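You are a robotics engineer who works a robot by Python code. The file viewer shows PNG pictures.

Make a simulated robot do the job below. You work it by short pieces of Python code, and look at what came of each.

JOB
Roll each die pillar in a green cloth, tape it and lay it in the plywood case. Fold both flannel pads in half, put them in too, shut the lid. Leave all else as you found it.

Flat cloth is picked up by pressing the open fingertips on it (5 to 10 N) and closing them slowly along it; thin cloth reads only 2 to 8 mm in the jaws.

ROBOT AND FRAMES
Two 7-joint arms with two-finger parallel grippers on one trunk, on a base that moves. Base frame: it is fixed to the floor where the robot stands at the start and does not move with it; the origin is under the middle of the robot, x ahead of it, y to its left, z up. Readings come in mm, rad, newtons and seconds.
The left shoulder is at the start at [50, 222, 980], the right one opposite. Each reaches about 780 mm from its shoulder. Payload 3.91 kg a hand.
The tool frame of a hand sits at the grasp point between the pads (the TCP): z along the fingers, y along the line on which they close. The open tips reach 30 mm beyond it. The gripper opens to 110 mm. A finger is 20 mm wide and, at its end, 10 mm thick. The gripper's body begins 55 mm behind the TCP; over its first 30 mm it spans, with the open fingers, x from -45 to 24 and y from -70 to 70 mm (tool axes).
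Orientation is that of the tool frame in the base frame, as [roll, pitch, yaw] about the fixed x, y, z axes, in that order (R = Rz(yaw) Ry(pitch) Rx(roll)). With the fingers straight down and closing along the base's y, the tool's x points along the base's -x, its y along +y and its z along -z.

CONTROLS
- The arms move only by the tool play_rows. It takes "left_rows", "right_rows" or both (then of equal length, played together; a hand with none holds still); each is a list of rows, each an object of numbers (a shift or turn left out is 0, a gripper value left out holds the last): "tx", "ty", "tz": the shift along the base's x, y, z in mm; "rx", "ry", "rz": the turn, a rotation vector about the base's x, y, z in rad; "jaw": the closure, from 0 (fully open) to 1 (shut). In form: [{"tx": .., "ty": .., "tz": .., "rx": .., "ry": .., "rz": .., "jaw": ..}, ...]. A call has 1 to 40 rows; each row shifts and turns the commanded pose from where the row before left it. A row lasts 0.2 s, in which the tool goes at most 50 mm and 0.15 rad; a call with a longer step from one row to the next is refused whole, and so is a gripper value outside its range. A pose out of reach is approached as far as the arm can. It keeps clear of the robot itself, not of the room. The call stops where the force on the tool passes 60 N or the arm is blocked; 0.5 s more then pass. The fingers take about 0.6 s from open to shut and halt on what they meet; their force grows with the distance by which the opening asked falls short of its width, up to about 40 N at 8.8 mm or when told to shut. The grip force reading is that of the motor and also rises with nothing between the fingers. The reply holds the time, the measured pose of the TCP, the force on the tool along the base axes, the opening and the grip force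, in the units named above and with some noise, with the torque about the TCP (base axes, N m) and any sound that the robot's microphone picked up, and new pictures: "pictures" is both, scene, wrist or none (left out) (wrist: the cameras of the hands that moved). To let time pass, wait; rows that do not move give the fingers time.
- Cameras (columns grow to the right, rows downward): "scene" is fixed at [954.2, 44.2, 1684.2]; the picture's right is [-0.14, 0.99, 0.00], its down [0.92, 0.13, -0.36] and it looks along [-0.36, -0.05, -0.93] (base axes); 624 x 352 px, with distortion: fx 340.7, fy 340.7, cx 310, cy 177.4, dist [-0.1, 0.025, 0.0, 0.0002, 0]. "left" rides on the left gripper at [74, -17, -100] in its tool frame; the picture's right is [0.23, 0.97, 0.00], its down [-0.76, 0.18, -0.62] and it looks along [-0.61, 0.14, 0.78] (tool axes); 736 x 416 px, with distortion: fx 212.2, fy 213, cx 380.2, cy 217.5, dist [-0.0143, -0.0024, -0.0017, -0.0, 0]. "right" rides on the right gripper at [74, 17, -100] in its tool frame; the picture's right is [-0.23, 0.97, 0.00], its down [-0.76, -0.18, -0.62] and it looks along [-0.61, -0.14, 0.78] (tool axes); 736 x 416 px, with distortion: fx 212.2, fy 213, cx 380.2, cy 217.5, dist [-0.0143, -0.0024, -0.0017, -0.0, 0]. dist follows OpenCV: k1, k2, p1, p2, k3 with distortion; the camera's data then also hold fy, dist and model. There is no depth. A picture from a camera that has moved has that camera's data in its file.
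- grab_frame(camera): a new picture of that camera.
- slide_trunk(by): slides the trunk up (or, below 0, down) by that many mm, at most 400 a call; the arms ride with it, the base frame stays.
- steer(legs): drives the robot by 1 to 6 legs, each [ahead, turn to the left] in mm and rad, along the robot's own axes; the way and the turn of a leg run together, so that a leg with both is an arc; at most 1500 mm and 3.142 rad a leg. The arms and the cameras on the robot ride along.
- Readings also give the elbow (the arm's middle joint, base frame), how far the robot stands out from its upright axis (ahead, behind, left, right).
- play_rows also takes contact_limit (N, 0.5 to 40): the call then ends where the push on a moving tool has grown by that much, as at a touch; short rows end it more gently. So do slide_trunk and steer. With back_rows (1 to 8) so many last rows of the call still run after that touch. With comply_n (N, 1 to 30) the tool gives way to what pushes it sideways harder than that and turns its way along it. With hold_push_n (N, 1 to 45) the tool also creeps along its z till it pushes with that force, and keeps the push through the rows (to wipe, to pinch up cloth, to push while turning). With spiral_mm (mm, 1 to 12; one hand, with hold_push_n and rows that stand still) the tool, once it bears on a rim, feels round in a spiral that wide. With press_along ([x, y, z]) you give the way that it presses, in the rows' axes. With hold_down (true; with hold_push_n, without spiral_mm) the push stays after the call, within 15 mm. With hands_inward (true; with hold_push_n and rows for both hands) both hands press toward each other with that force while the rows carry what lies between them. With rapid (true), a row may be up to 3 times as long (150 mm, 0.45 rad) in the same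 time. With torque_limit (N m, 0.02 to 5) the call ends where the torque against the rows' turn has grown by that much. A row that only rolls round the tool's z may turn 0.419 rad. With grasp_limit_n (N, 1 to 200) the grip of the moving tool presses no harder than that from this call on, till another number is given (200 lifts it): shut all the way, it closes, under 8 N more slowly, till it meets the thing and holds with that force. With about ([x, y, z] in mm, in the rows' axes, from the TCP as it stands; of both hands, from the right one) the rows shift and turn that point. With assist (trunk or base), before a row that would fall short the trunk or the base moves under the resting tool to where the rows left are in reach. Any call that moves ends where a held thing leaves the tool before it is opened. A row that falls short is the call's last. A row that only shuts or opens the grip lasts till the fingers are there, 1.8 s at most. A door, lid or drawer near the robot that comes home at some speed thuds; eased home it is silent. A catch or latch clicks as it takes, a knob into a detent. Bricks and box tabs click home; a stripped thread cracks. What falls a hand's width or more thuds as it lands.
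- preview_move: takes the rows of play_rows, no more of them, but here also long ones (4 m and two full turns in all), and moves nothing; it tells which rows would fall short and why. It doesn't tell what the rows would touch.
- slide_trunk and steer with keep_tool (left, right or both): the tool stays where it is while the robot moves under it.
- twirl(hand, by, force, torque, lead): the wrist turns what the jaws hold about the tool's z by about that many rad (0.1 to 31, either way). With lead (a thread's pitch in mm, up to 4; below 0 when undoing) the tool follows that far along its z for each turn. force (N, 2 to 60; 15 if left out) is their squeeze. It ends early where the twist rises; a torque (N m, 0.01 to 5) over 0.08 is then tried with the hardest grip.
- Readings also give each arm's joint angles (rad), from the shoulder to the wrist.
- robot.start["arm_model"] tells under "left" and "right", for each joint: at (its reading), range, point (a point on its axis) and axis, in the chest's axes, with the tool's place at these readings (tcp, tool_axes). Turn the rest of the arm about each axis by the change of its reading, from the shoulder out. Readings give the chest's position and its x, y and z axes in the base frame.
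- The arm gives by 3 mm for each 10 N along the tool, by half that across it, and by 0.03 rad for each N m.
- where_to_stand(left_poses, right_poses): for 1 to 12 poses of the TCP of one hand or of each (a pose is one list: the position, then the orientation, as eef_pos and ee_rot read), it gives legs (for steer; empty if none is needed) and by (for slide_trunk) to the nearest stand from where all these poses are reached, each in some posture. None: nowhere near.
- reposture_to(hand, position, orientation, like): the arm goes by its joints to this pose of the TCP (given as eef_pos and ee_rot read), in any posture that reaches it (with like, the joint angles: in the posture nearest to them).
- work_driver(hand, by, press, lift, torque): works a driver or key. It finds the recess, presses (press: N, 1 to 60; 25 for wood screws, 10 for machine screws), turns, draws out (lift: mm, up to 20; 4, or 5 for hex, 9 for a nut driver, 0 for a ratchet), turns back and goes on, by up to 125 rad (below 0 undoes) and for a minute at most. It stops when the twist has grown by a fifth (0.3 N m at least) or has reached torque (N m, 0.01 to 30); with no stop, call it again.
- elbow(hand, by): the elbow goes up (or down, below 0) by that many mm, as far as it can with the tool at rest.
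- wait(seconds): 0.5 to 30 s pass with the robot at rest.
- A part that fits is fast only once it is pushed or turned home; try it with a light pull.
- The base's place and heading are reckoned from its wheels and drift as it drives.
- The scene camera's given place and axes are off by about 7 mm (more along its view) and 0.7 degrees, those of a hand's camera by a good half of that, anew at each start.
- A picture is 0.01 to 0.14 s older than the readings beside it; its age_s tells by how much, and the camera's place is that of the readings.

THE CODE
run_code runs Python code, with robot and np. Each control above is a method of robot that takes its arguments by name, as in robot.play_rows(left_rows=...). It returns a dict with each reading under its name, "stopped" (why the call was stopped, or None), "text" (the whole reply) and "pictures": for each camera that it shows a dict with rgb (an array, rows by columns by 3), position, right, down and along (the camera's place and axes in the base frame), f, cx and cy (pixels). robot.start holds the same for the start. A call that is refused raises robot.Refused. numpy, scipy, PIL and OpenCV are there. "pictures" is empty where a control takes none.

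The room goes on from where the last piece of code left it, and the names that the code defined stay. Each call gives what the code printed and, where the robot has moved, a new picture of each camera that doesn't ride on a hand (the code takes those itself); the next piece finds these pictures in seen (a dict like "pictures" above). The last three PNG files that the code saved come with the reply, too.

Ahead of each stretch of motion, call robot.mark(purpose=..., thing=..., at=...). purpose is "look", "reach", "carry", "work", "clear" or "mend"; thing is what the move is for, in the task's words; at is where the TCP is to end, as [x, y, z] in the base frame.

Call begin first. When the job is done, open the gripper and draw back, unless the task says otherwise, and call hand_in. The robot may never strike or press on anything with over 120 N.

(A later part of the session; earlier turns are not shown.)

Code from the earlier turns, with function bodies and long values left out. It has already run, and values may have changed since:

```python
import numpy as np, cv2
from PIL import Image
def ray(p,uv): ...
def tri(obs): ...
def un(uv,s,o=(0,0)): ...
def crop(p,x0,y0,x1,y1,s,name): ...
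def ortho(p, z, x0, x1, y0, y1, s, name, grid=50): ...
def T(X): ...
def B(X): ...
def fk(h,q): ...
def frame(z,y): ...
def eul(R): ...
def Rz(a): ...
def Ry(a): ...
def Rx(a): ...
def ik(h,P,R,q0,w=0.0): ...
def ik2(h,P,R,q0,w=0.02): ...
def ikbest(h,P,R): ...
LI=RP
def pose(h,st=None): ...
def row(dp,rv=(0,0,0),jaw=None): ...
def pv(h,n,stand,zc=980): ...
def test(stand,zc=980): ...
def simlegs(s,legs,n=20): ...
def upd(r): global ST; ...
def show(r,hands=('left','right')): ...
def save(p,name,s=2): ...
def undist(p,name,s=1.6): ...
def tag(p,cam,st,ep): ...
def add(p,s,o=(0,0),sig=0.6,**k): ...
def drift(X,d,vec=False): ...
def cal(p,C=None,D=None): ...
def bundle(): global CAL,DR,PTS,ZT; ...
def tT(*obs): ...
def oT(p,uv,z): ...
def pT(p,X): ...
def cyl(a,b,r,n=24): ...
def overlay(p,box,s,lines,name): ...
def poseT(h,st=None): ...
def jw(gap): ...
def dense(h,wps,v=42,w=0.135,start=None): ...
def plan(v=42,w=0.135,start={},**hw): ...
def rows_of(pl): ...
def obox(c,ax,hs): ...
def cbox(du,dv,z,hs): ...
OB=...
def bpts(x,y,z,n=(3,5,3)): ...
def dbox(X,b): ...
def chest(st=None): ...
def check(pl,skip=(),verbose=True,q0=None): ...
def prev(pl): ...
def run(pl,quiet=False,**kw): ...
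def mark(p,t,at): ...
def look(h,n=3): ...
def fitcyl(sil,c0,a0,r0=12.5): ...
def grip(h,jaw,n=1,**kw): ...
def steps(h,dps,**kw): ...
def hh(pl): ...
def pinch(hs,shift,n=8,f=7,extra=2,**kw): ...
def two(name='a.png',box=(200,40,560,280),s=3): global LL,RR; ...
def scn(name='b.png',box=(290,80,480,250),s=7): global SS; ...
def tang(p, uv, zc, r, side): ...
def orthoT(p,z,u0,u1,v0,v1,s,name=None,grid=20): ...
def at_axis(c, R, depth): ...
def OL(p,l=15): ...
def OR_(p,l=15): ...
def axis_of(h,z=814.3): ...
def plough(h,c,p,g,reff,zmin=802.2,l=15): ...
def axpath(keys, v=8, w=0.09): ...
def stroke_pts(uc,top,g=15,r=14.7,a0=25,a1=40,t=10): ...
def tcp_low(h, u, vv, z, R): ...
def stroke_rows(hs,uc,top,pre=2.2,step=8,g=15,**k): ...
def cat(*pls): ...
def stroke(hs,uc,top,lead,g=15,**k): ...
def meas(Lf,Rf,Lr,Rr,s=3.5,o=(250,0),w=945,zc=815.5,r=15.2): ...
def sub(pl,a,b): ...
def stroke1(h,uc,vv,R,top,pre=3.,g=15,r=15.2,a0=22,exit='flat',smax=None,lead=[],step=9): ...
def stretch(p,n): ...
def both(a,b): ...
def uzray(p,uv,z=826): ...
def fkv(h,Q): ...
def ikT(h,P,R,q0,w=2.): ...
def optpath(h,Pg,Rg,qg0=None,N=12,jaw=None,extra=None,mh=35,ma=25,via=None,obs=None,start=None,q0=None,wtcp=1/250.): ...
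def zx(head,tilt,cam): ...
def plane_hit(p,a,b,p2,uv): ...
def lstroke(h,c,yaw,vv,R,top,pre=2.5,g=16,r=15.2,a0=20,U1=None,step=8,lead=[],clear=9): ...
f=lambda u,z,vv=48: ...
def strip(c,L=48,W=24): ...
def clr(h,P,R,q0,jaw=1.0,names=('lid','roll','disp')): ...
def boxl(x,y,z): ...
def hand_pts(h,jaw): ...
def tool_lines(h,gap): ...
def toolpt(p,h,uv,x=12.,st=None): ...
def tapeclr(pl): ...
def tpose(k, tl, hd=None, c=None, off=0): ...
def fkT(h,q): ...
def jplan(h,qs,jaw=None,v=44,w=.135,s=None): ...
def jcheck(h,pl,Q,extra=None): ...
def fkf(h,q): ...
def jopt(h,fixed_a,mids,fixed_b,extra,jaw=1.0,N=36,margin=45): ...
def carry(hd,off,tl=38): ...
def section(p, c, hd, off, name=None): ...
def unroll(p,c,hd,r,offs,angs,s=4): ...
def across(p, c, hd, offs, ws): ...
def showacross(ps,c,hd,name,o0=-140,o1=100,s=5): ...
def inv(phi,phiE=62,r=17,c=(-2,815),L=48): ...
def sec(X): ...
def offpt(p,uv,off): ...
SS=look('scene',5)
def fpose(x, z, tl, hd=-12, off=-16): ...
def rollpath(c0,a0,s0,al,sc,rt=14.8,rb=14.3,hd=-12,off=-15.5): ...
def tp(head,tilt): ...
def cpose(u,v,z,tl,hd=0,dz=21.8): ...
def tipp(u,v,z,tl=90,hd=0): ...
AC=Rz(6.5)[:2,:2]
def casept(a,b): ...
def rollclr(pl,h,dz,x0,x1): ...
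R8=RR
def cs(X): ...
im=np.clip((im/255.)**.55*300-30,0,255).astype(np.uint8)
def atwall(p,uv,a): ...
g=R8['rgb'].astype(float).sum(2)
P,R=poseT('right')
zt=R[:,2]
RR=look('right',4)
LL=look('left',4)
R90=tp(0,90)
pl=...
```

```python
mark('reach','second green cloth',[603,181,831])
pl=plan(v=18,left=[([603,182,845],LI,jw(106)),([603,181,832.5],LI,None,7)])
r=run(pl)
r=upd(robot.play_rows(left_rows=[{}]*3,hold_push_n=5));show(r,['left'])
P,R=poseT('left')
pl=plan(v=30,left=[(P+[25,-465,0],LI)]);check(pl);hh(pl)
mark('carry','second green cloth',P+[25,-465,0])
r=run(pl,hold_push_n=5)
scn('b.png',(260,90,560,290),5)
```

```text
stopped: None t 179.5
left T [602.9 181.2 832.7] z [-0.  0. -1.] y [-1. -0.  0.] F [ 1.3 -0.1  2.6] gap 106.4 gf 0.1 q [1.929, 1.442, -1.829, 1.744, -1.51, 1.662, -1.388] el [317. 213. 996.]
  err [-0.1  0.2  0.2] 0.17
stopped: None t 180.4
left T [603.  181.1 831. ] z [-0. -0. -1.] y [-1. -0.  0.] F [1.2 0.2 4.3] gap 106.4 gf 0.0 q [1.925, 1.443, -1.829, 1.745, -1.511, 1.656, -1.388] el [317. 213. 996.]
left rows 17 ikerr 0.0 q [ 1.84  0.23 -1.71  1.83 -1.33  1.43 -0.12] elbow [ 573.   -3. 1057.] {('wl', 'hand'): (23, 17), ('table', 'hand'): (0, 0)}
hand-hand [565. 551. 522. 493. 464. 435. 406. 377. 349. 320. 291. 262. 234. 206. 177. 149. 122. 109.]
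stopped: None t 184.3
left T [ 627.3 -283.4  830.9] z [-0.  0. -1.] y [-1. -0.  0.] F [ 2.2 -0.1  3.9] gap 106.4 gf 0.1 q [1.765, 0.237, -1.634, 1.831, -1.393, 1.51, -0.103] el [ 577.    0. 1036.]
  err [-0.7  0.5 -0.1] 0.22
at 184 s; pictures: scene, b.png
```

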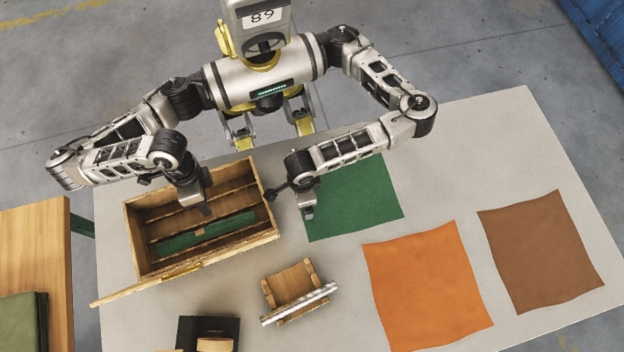

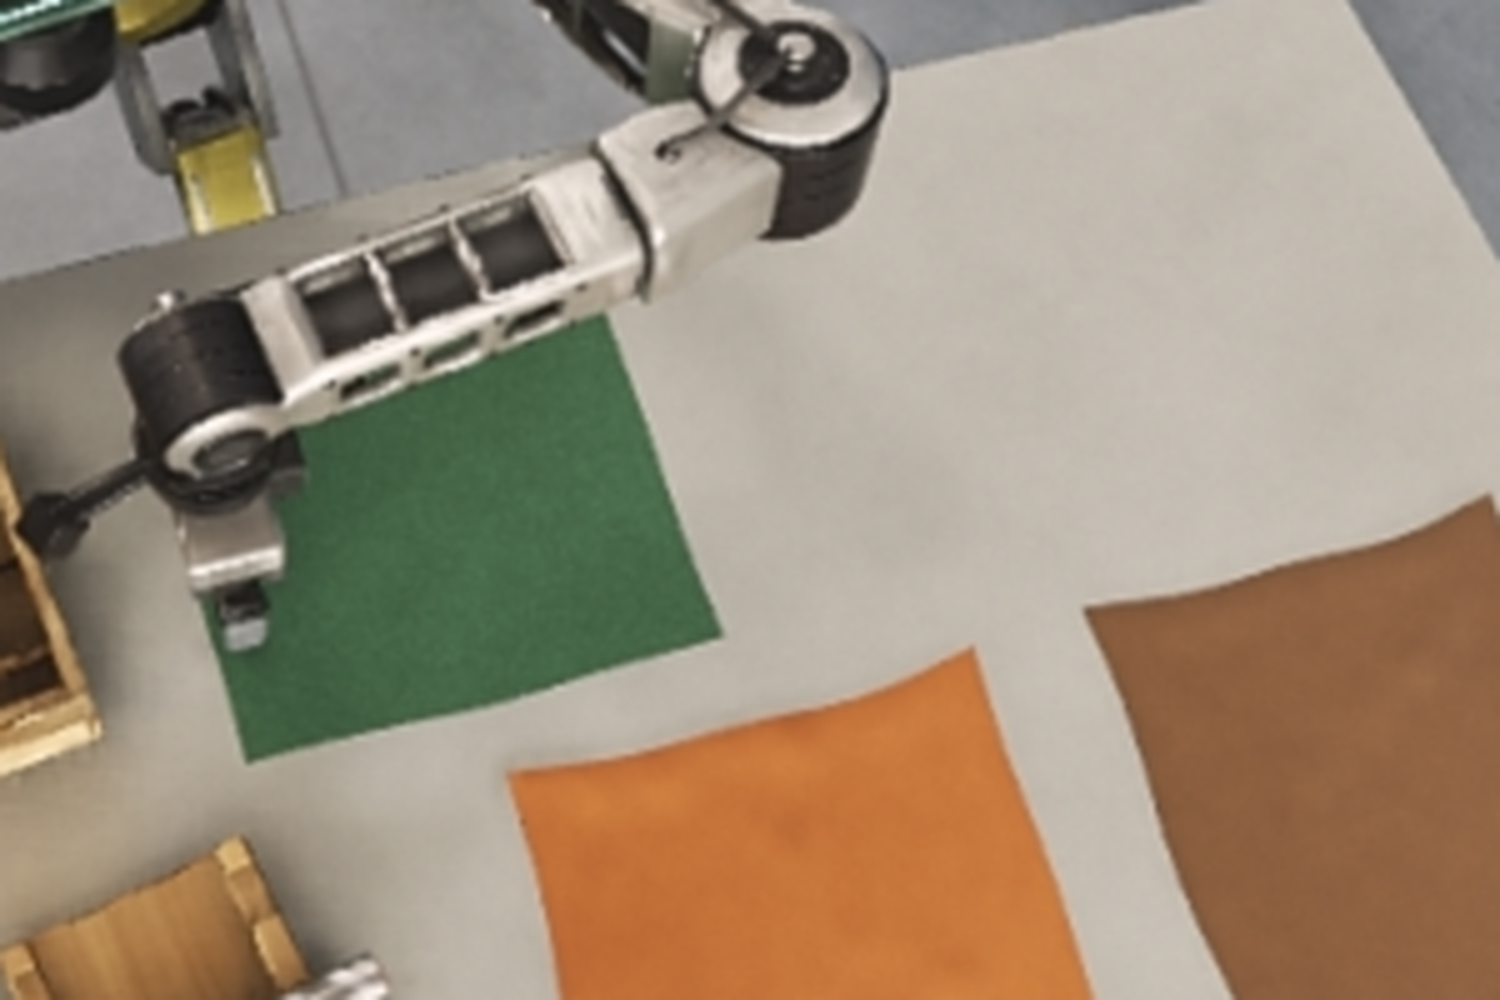

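```python
orthoT(SS,801,470,800,-340,20,3,'a.png')
PC=np.array([892,-361,832.]);ax=Rz(10.7)@[0,1.,0]
overlay(SS,(240,240,360,340),9,[[PC-99*ax+Rz(10.7)@[s*12.4,0,0],PC+99*ax+Rz(10.7)@[s*12.4,0,0]] for s in (-1,1)]+[[PC+s*99*ax+Rz(10.7)@[-12.4,0,0],PC+s*99*ax+Rz(10.7)@[12.4,0,0]] for s in (-1,1)],'b.png')
P,R=poseT('left')
for lean,pit in ((32,-12),(25,-15),(32,-18),(38,-12)):
    Rp=Rz(10.7)@Ry(pit)@Rx(-lean)@LI;G=at_axis(PC,Rp,6)
    pl=plan(v=42,left=[(P+[0,2,22],None,None,12),([700,-250,900],Rz(4)@Ry(pit/3)@Rx(-lean/2)@LI,jw(70)),(G-62*Rp[:,2],Rp,jw(46)),(G,Rp,None,18)])
    print(lean,pit,G.round(1));check(pl)
```

```text
32 -12 [ 885.5 -349.3  851.9]
left rows 14 ikerr 0.0 q [ 1.58 -0.09 -1.45  0.68 -1.41  1.12 -0.83] elbow [594. -97. 987.] {('lid', 'hand'): (36, 7), ('wl', 'hand'): (23, 0), ('table', 'hand'): (0, 0)}
25 -15 [ 884.6 -352.1  853. ]
left rows 14 ikerr 0.0 q [ 1.63 -0.14 -1.51  0.67 -1.48  1.15 -0.76] elbow [ 593. -112.  998.] {('lid', 'hand'): (21, 7), ('lid', 'arm'): (43, 12), ('wl', 'hand'): (23, 0), ('table', 'hand'): (0, 0)}
32 -18 [ 883.5 -349.7  851.4]
left rows 14 ikerr 0.0 q [ 1.58 -0.02 -1.48  0.86 -1.51  1.02 -0.74] elbow [595. -75. 985.] {('lid', 'hand'): (33, 8), ('wl', 'hand'): (23, 0), ('table', 'hand'): (0, 0)}
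38 -12 [ 885.4 -347.2  850.5]
left rows 14 ikerr 0.0 q [ 1.54 -0.03 -1.4   0.76 -1.38  1.05 -0.87] elbow [595. -77. 974.] {('wl', 'hand'): (23, 0), ('table', 'hand'): (0, 0)}
at 184 s; pictures: a.png, b.png
```

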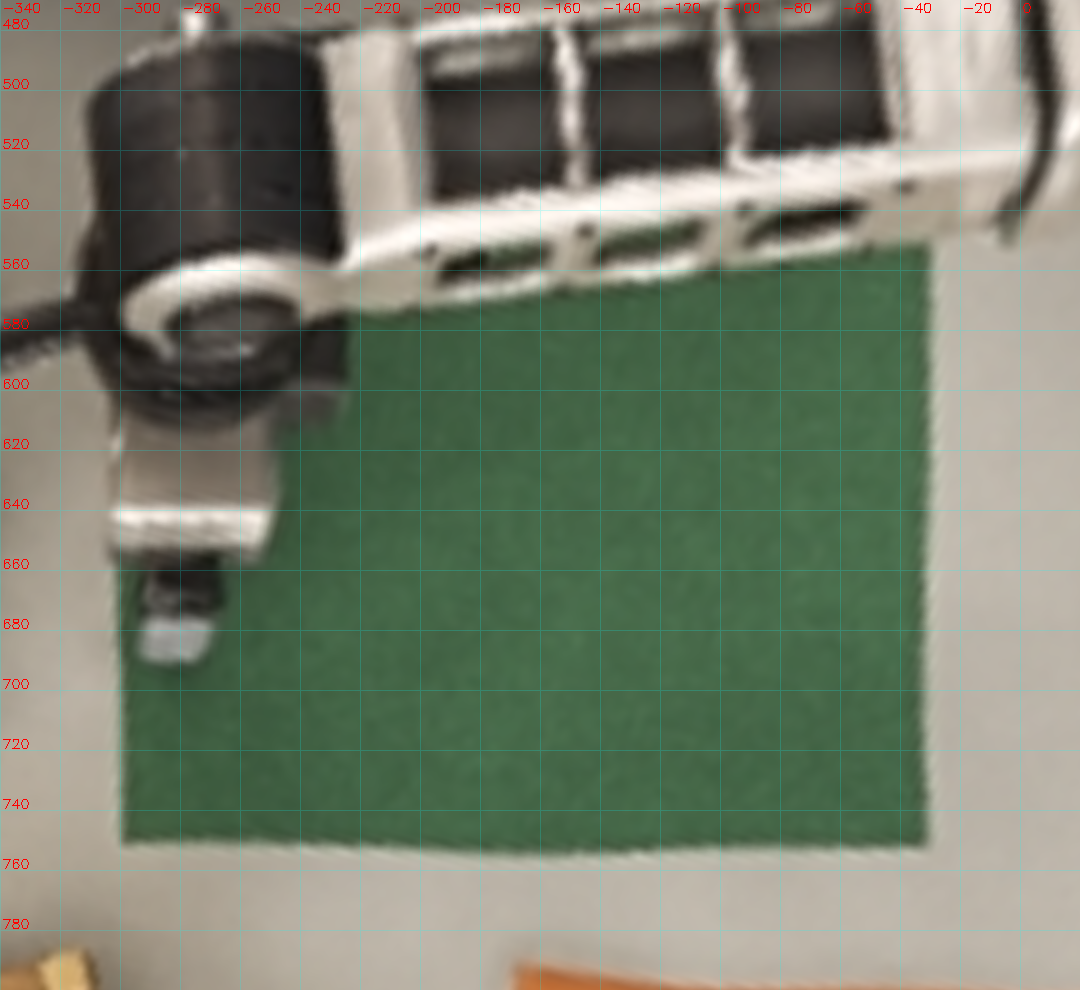

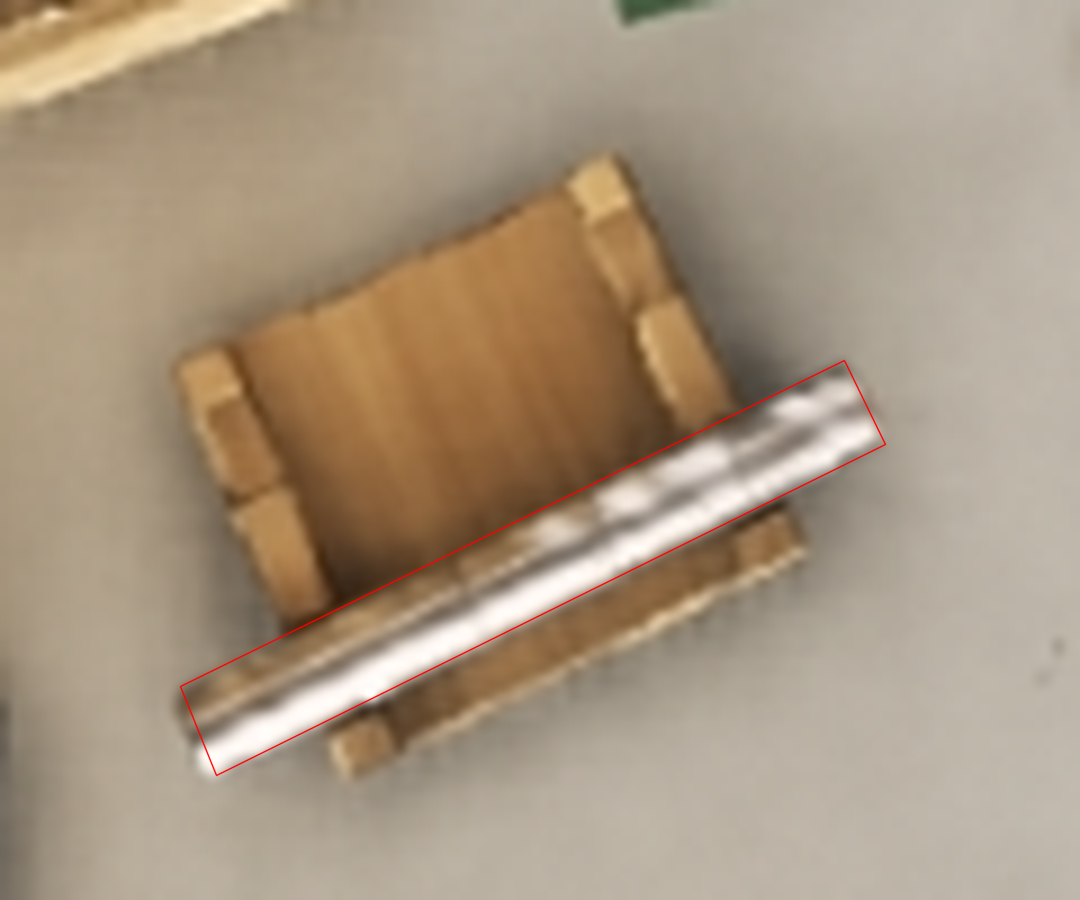

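```python
Rp=Rz(10.7)@Ry(-11)@Rx(-32)@LI;G=at_axis(PC,Rp,6)
pl=plan(v=42,left=[(P+[0,3,24],None,None,12),([705,-240,900],Rz(4)@Ry(-4)@Rx(-17)@LI,jw(70)),(G-65*Rp[:,2]+[-12,4,0],Rp,jw(44)),(G-30*Rp[:,2],Rp,None,20)])
check(pl);prev(pl)
mark('reach','second die pillar',G)
r=run(pl)
LL=look('left',4)
overlay(LL,(220,0,540,270),4,[[PC-99*ax+Rz(10.7)@[s*12.4,0,0],PC+99*ax+Rz(10.7)@[s*12.4,0,0]] for s in (-1,1)]+[[PC+s*99*ax+Rz(10.7)@[-12.4,0,0],PC+s*99*ax+Rz(10.7)@[12.4,0,0]] for s in (-1,1)],'a.png')
SS=look('scene',5);orthoT(SS,801,470,800,-340,20,3,'b.png');
```

```text
left rows 12 ikerr 0.0 q [ 1.62 -0.03 -1.43  0.77 -1.39  1.17 -0.8 ] elbow [594. -78. 999.] {('lid', 'hand'): (44, 7), ('wl', 'hand'): (23, 0), ('table', 'hand'): (0, 0)}
every row is in reach
stopped: None t 187.1
left T [ 878.9 -334.3  875.7] z [ 0.26 -0.49 -0.83] y [-0.96 -0.18 -0.19] F [1.8 0.1 1.4] gap 45.8 gf 0.0 q [1.611, -0.035, -1.407, 0.756, -1.414, 1.176, -0.805] el [594. -79. 996.]
  err [ 0.8  0.2 -1.3] 0.18
at 187 s; pictures: scene, a.png, b.png
```

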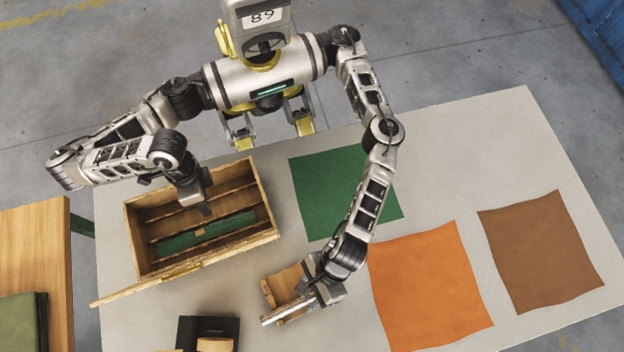

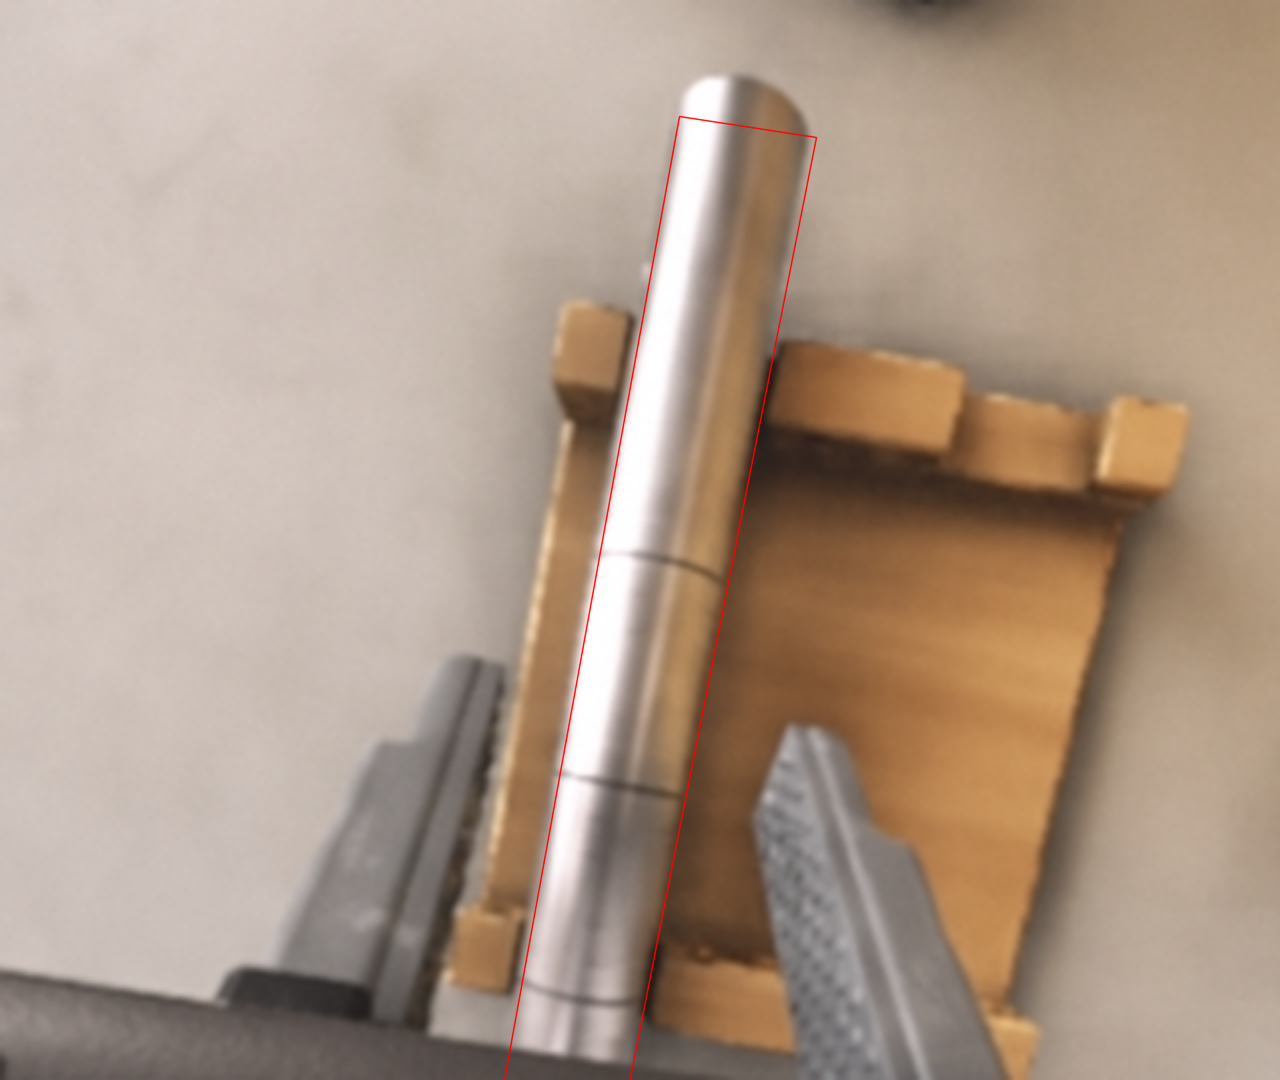

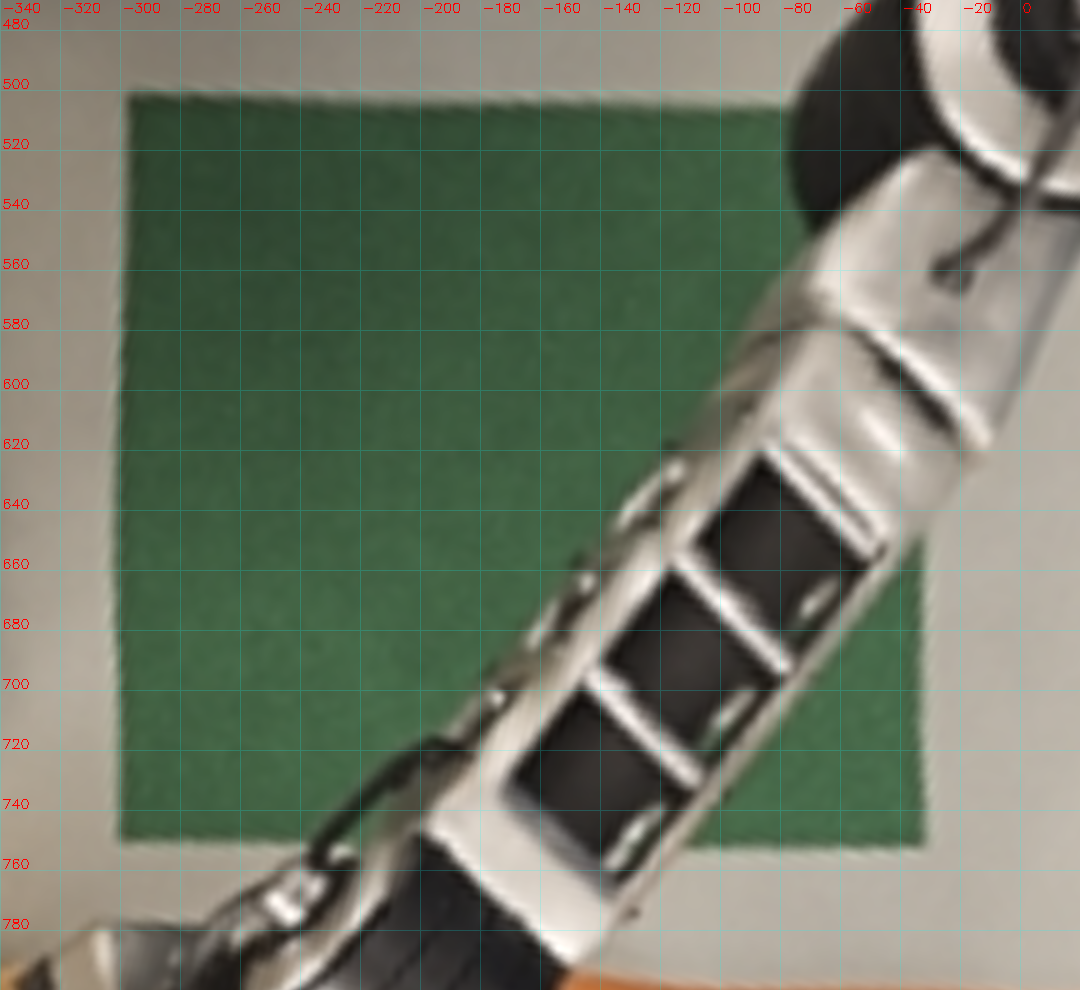

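```python
pl=plan(v=14,left=[(G+[0,0,1],Rp,jw(40))]);r=run(pl,quiet=True);r=grip('left',1.0,3)
P,R=poseT('left');cT=R.T@(PC-P);aT=R.T@ax;print(cT.round(1),aT.round(3))
def ppose(C,yaw,pit):
    Rr=Rz(yaw)@Ry(pit)@Rx(-32)@LI;return np.array(C,float)-Rr@[cT[0],0,cT[2]],Rr
W=[(*ppose(PC+[0,0,32],10.7,-11),None,11),(*ppose([862,-255,880],7,-9),None,36),ppose([740,-185,872],2,-4),(*ppose([600,-165,848],-.8,0),None,38),(*ppose([586,-165,822],-.8,0),None,14)]
pl=plan(v=42,left=W);check(pl);hh(pl);prev(pl)
Ps,Rs,_=pl['left'];pp=np.array([cT+t*aT for t in np.linspace(-99,99,9)])
print([round(min(dbox(pp@Rs[i].T+Ps[i],OB[n]).min() for n in ('lid','wl','back'))-12.4) for i in range(len(Ps))])
```

```text
stopped: None t 189.5
left T [ 885.6 -349.   853. ] z [ 0.26 -0.49 -0.83] y [-0.96 -0.19 -0.2 ] F [ 1.  -0.4  2.6] gap 24.8 gf 40.3 q [1.574, -0.098, -1.419, 0.672, -1.426, 1.131, -0.833] el [595. -98. 985.]
[-0.5  0.1 25. ] [-0.85 -0.01 -0.53]
left rows 17 ikerr 0.0 q [ 1.44  1.07 -1.34  2.23 -1.25  1.23 -0.58] elbow [426. 184. 965.] {('table', 'hand'): (12, 17)}
hand-hand [214. 211. 207. 205. 206. 226. 252. 270. 279. 285. 290. 287. 285. 288. 291. 291. 293. 294.]
every row is in reach
[157, 155, 152, 149, 147, 144, 138, 126, 104, 81, 71, 76, 88, 97, 103, 104, 105, 105]
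at 190 s; pictures: scene
```

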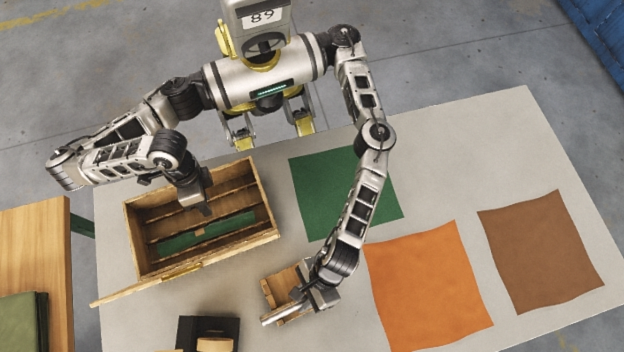

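```python
mark('carry','second die pillar',ppose([586,-165,814],-.8,0)[0])
r=run(pl)
r=steps('left',[[0,0,-3]]*4,contact_limit=7)
P,R=poseT('left');print(P+R@cT)
LL=look('left',4);Image.fromarray(LL['rgb']).resize((1472,832),Image.LANCZOS).save('a.png')
orthoT(LL,801.4,470,680,-340,-120,4,'b.png');
```

```text
stopped: None t 193.4
left T [ 585.3 -152.   843.6] z [-0.01 -0.53 -0.85] y [-1.    0.02 -0.  ] F [ 0.6  0.3 -5.9] gap 24.8 gf 40.2 q [1.428, 1.068, -1.319, 2.236, -1.257, 1.237, -0.572] el [426. 185. 964.]
  err [-0.8  0.1  0.1] 0.27
stopped: stopped in row 4 (left hand): the force on the tool changed by as much as was asked; the commanded pose now lies on the row's line, as far along as the tool got t 194.9
left T [ 586.3 -152.1  836.2] z [-0.01 -0.53 -0.85] y [-1.    0.02  0.  ] F [ 0.6 -0.4 -3.4] gap 24.8 gf 39.4 q [1.436, 1.072, -1.356, 2.232, -1.262, 1.211, -0.586] el [425. 185. 964.]
[ 585.92 -164.93  814.74]
at 195 s; pictures: scene, a.png, b.png
```

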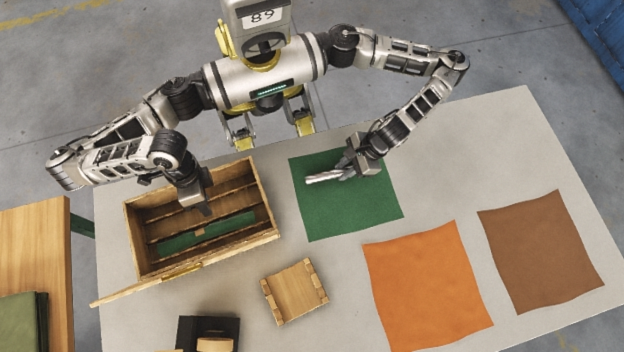

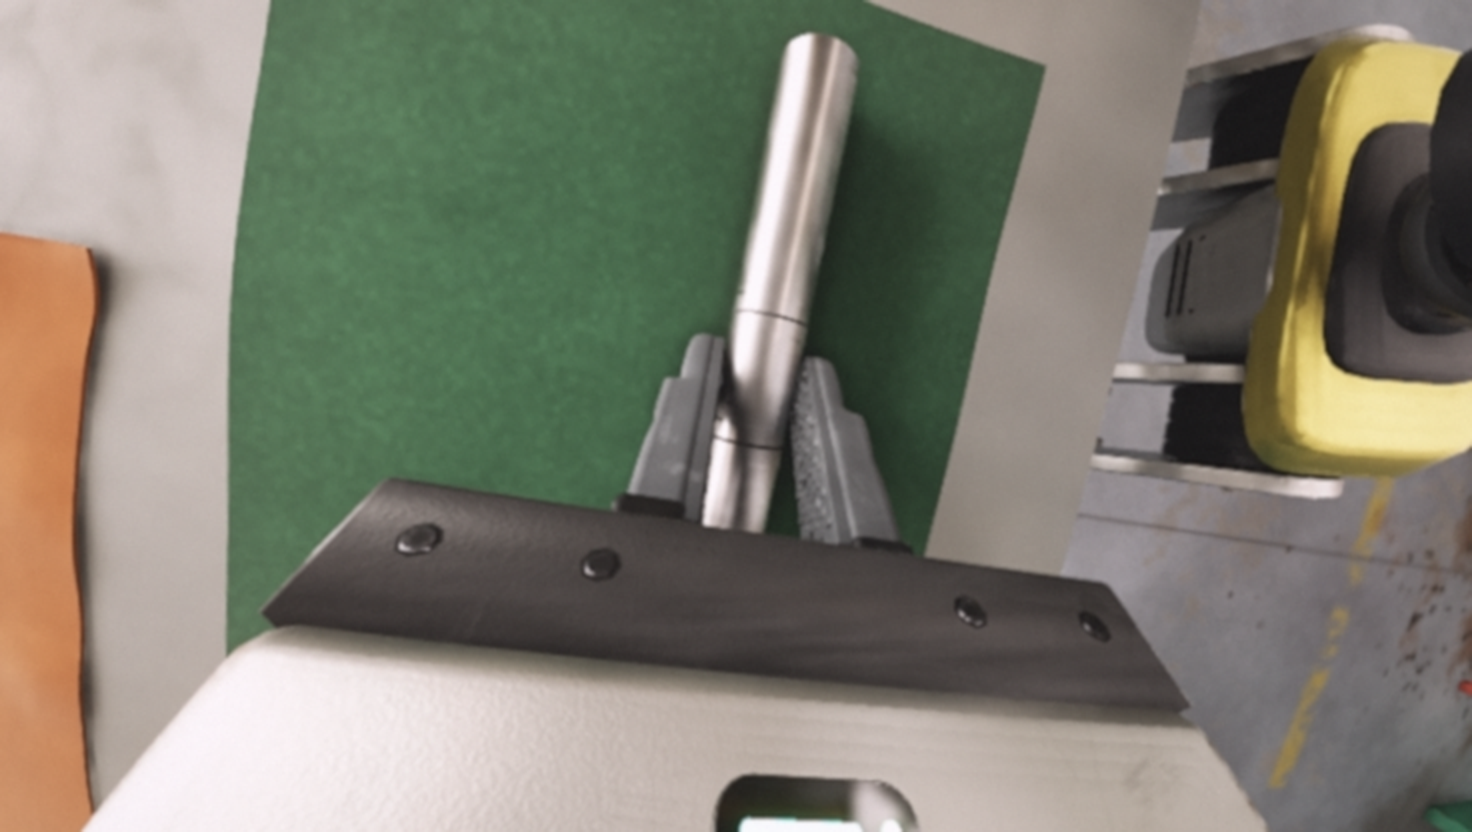

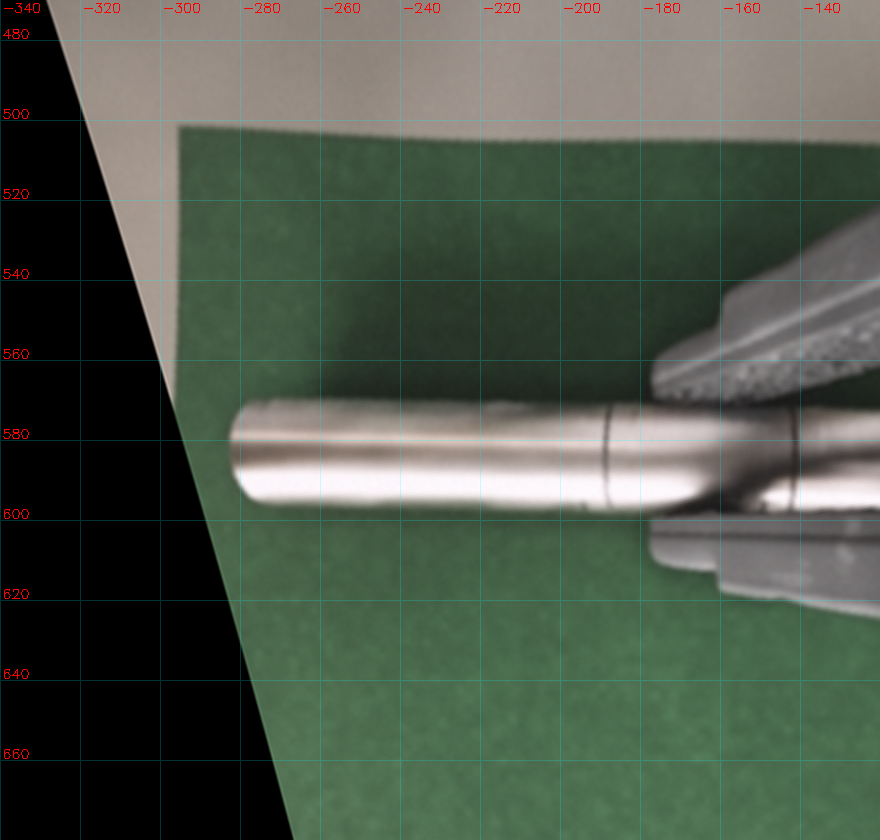

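```python
P,R=poseT('left')
pl=plan(v=40,left=[(P+[0,0,-1],None,jw(38),.5),(P-30*R[:,2]+[0,6,6],None,None,14),([550,-85,868],Rx(-12)@LI,jw(32)),([526,-63,850],LI,jw(30),20),([526,-63,835],LI,None,8)],
  right=[([580,-420,958],tp(2,82)),([535,-300,925],R90,jw(30)),([523,-267,858],R90,None,30),([523,-267,835],R90,None,9)])
check(pl);hh(pl);prev(pl)
```

```text
left rows 13 ikerr 0.0 q [ 1.61  1.16 -1.41  2.46 -1.41  1.68 -0.38] elbow [402. 195. 989.] {('table', 'hand'): (4, 2)}
right rows 13 ikerr 0.0 q [ 1.83  0.2  -1.61  2.15  1.79 -1.45  0.48] elbow [ 638. -530. 1056.] {('front', 'hand'): (33, 5), ('wl', 'hand'): (27, 5), ('table', 'hand'): (4, 13)}
hand-hand [295. 278. 246. 213. 181. 149. 119.  95.  83.  71.  70.  67.  67.  67.]
every row is in reach
at 195 s; pictures: scene
```

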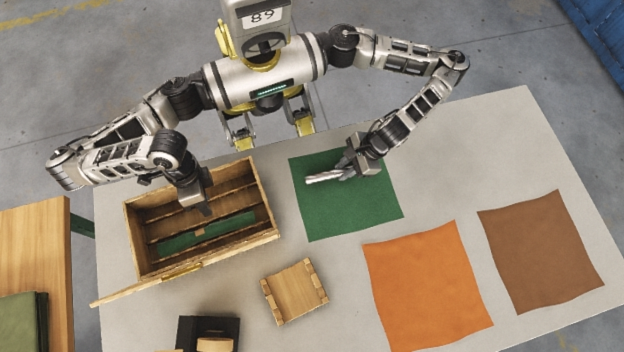

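```python
mark('reach','second green cloth',[526,-63,831])
r=run(pl)
two('a.png',(200,40,560,280),2.4)
a=orthoT(LL,801.4,470,640,-200,0,4);b=orthoT(RR,801.4,470,640,-340,-140,4);Image.fromarray(np.hstack([b,a])).save('b.png')
```

```text
stopped: None t 197.9
left T [525.4 -63.3 834.7] z [-0.  0. -1.] y [-1. -0.  0.] F [0.3 1.7 1.7] gap 31.1 gf 0.0 q [1.58, 1.155, -1.382, 2.459, -1.414, 1.695, -0.375] el [403. 195. 987.]
right T [ 522.9 -266.9  835.2] z [ 0.  0. -1.] y [-1. -0. -0.] F [ 0.9 -1.   1.2] gap 31.1 gf 0.0 q [1.815, 0.197, -1.595, 2.149, 1.782, -1.459, 0.478] el [ 638. -530. 1053.]
  err [-0.6 -0.3 -0.3] 0.25
  err [-0.1  0.1  0.2] 0.24
at 198 s; pictures: scene, a.png, b.png
```

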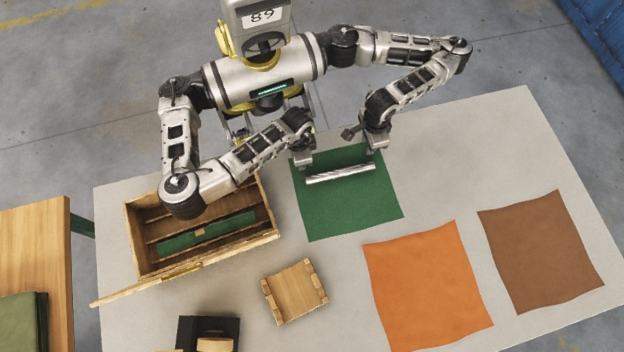

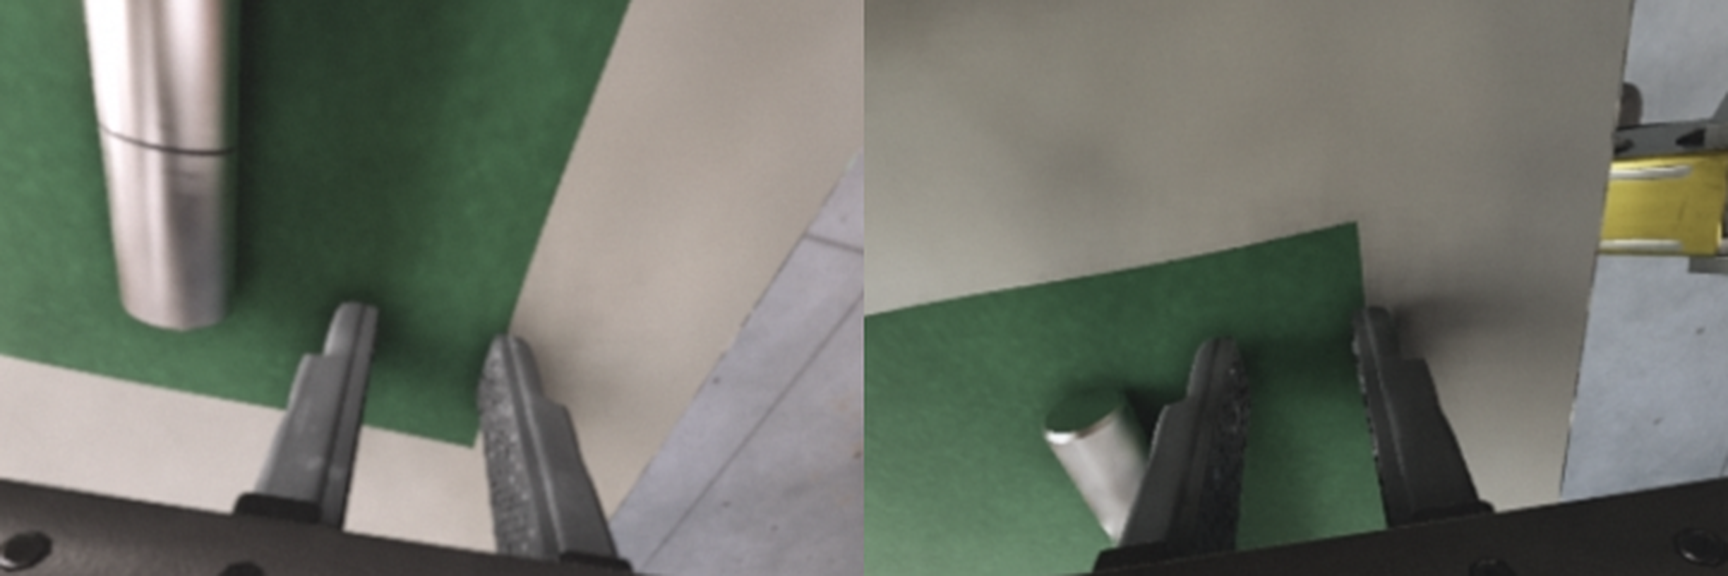

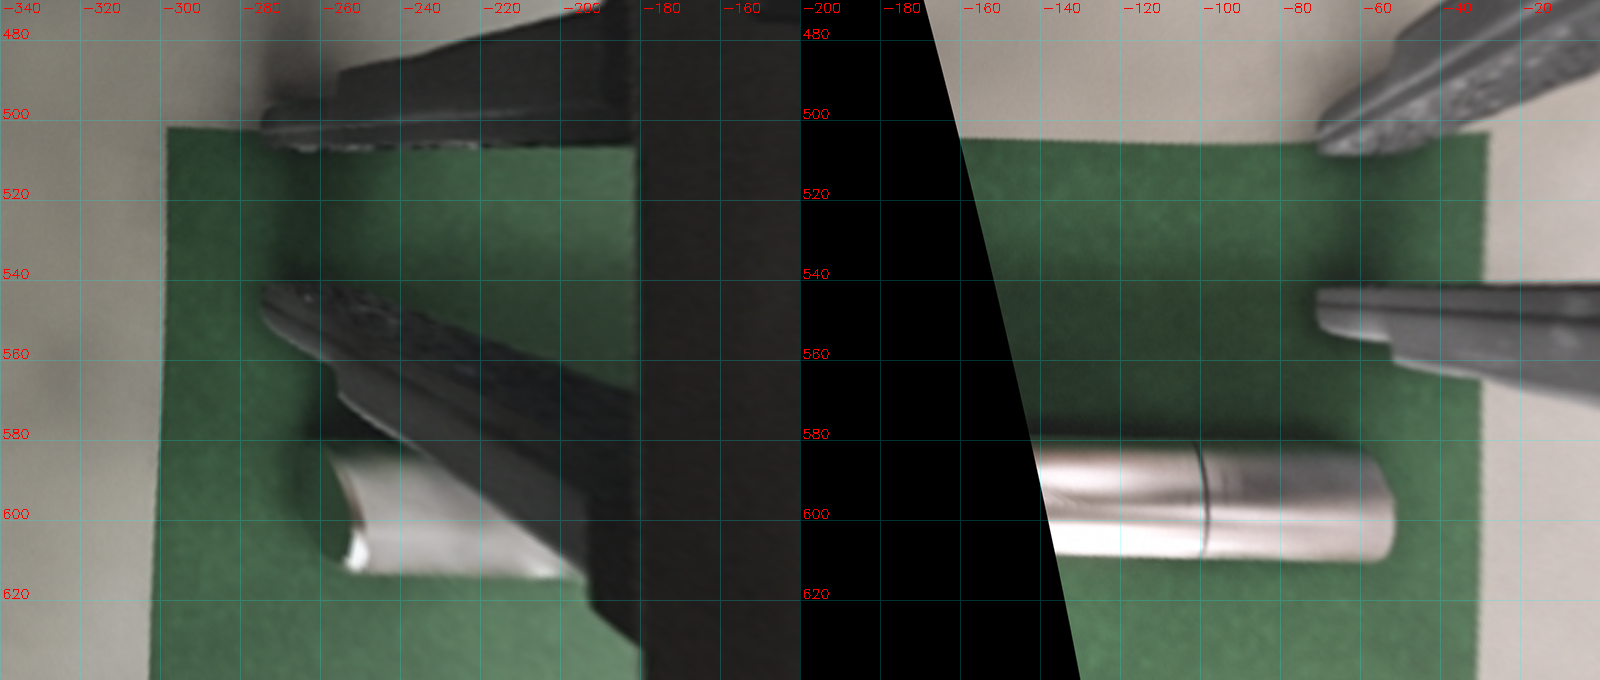

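```python
print(tang(LL,un((90,20),2.4,(200,40)),813.8,12.4,-1),tang(LL,un((240,20),2.4,(200,40)),813.8,12.4,1))
mark('work','second green cloth',[539,-63,831])
r=upd(robot.play_rows(left_rows=[row(B([1,0,-3.2]))]+[{}]*2,right_rows=[row(B([.3,0,-3.7]))]+[{}]*2,hold_push_n=7));show(r)
r=pinch(['left','right'],[13,0,0])
two('a.png',(200,40,560,280),2.4)
```

```text
[ 587.9 -120.7] [ 588.2 -126.5]
stopped: None t 198.9
left T [526.5 -63.6 831. ] z [ 0.  0. -1.] y [-1. -0. -0.] F [-0.   1.3  4.5] gap 28.0 gf 0.3 q [1.569, 1.154, -1.389, 2.457, -1.431, 1.688, -0.377] el [404. 195. 985.]
right T [ 522.9 -266.9  831.6] z [ 0.  0. -1.] y [-1. -0. -0.] F [ 1.3 -0.6  4.3] gap 30.1 gf 0.0 q [1.808, 0.195, -1.604, 2.152, 1.77, -1.454, 0.483] el [ 639. -530. 1051.]
stopped: None t 201.1
left T [538.7 -63.5 831.1] z [ 0. -0. -1.] y [-1.  0. -0.] F [-2.  -1.1  6.3] gap 1.8 gf 40.1 q [1.562, 1.133, -1.389, 2.412, -1.442, 1.688, -0.403] el [409. 192. 984.]
right T [ 535.5 -266.6  831.6] z [ 0.    0.01 -1.  ] y [-1.   -0.01 -0.  ] F [-1.   0.5  7.1] gap 1.8 gf 19.8 q [1.801, 0.215, -1.609, 2.121, 1.766, -1.461, 0.433] el [ 639. -536. 1048.]
at 201 s; pictures: scene, a.png
```

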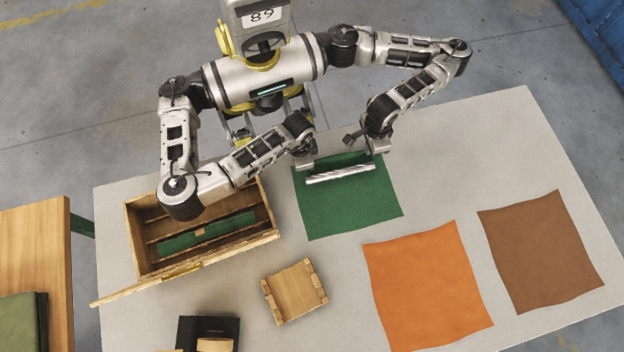

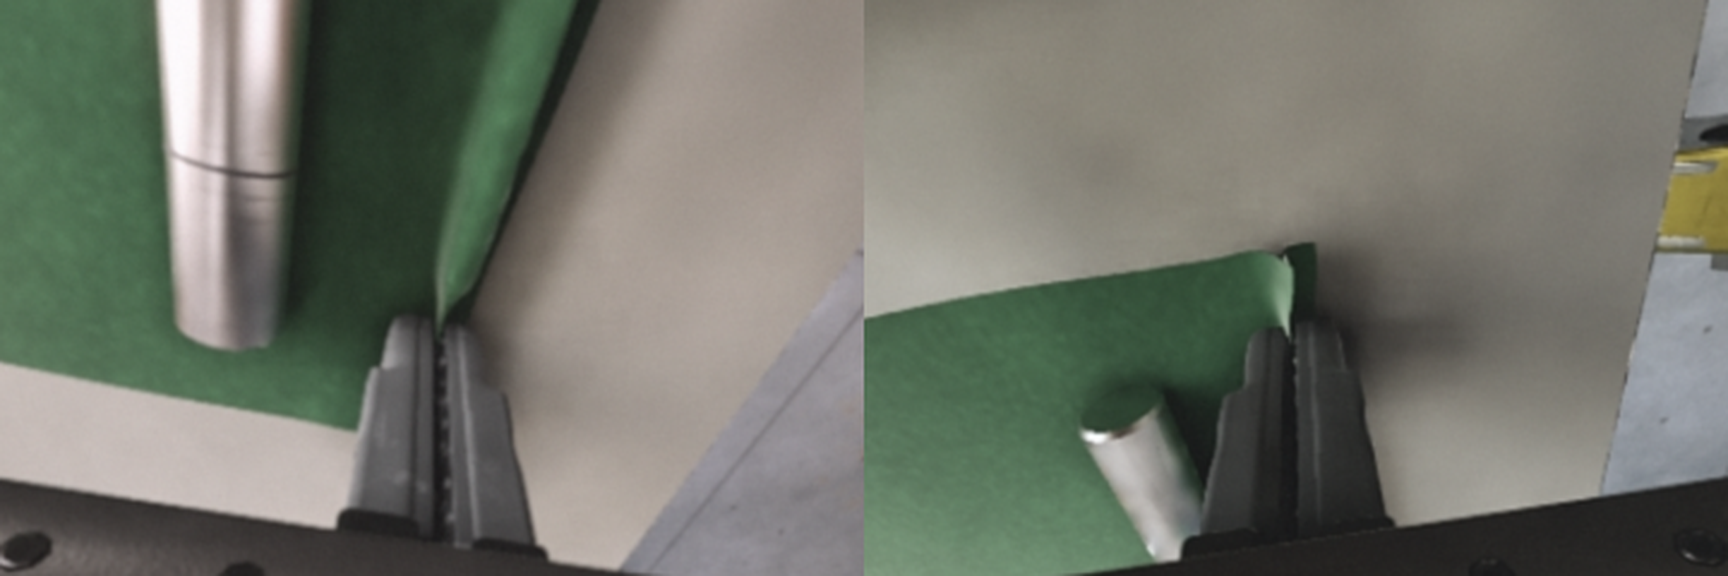

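```python
arc=[(544,846),(557,861),(576,870),(602,868),(619,862),(630,853)]
pl=plan(v=13,left=[([u+1,-63.5,z],LI) for u,z in arc],right=[([u-1.5,-266.5,z+.4],R90) for u,z in arc])
check(pl)
r=run(pl)
two('a.png',(200,0,560,280),2.4);scn('b.png',(280,130,420,250),8)
```

```text
left rows 10 ikerr 0.0 q [ 1.6   0.93 -1.39  2.04 -1.46  1.74 -0.57] elbow [461. 164. 992.] {('table', 'hand'): (1, 0)}
right rows 10 ikerr 0.0 q [ 1.79  0.28 -1.6   1.84  1.79 -1.55  0.1 ] elbow [ 638. -555. 1046.] {('front', 'hand'): (39, 0), ('wl', 'hand'): (37, 0), ('table', 'hand'): (1, 0)}
stopped: None t 203.6
left T [632.  -64.1 850.9] z [ 0.    0.01 -1.  ] y [-1.  0. -0.] F [ 0.6 -1.8  3.7] gap 1.8 gf 39.9 q [1.581, 0.927, -1.375, 2.04, -1.477, 1.754, -0.567] el [463. 163. 988.]
right T [ 629.1 -267.5  850.6] z [-0. -0. -1.] y [-1.  0.  0.] F [0.3 2.7 0.9] gap 1.8 gf 18.8 q [1.777, 0.283, -1.59, 1.841, 1.775, -1.559, 0.106] el [ 640. -555. 1041.]
  err [ 1.  -0.6 -2.1] 0.32
  err [ 0.6 -1.  -2.8] 0.29
at 204 s; pictures: scene, a.png, b.png
```

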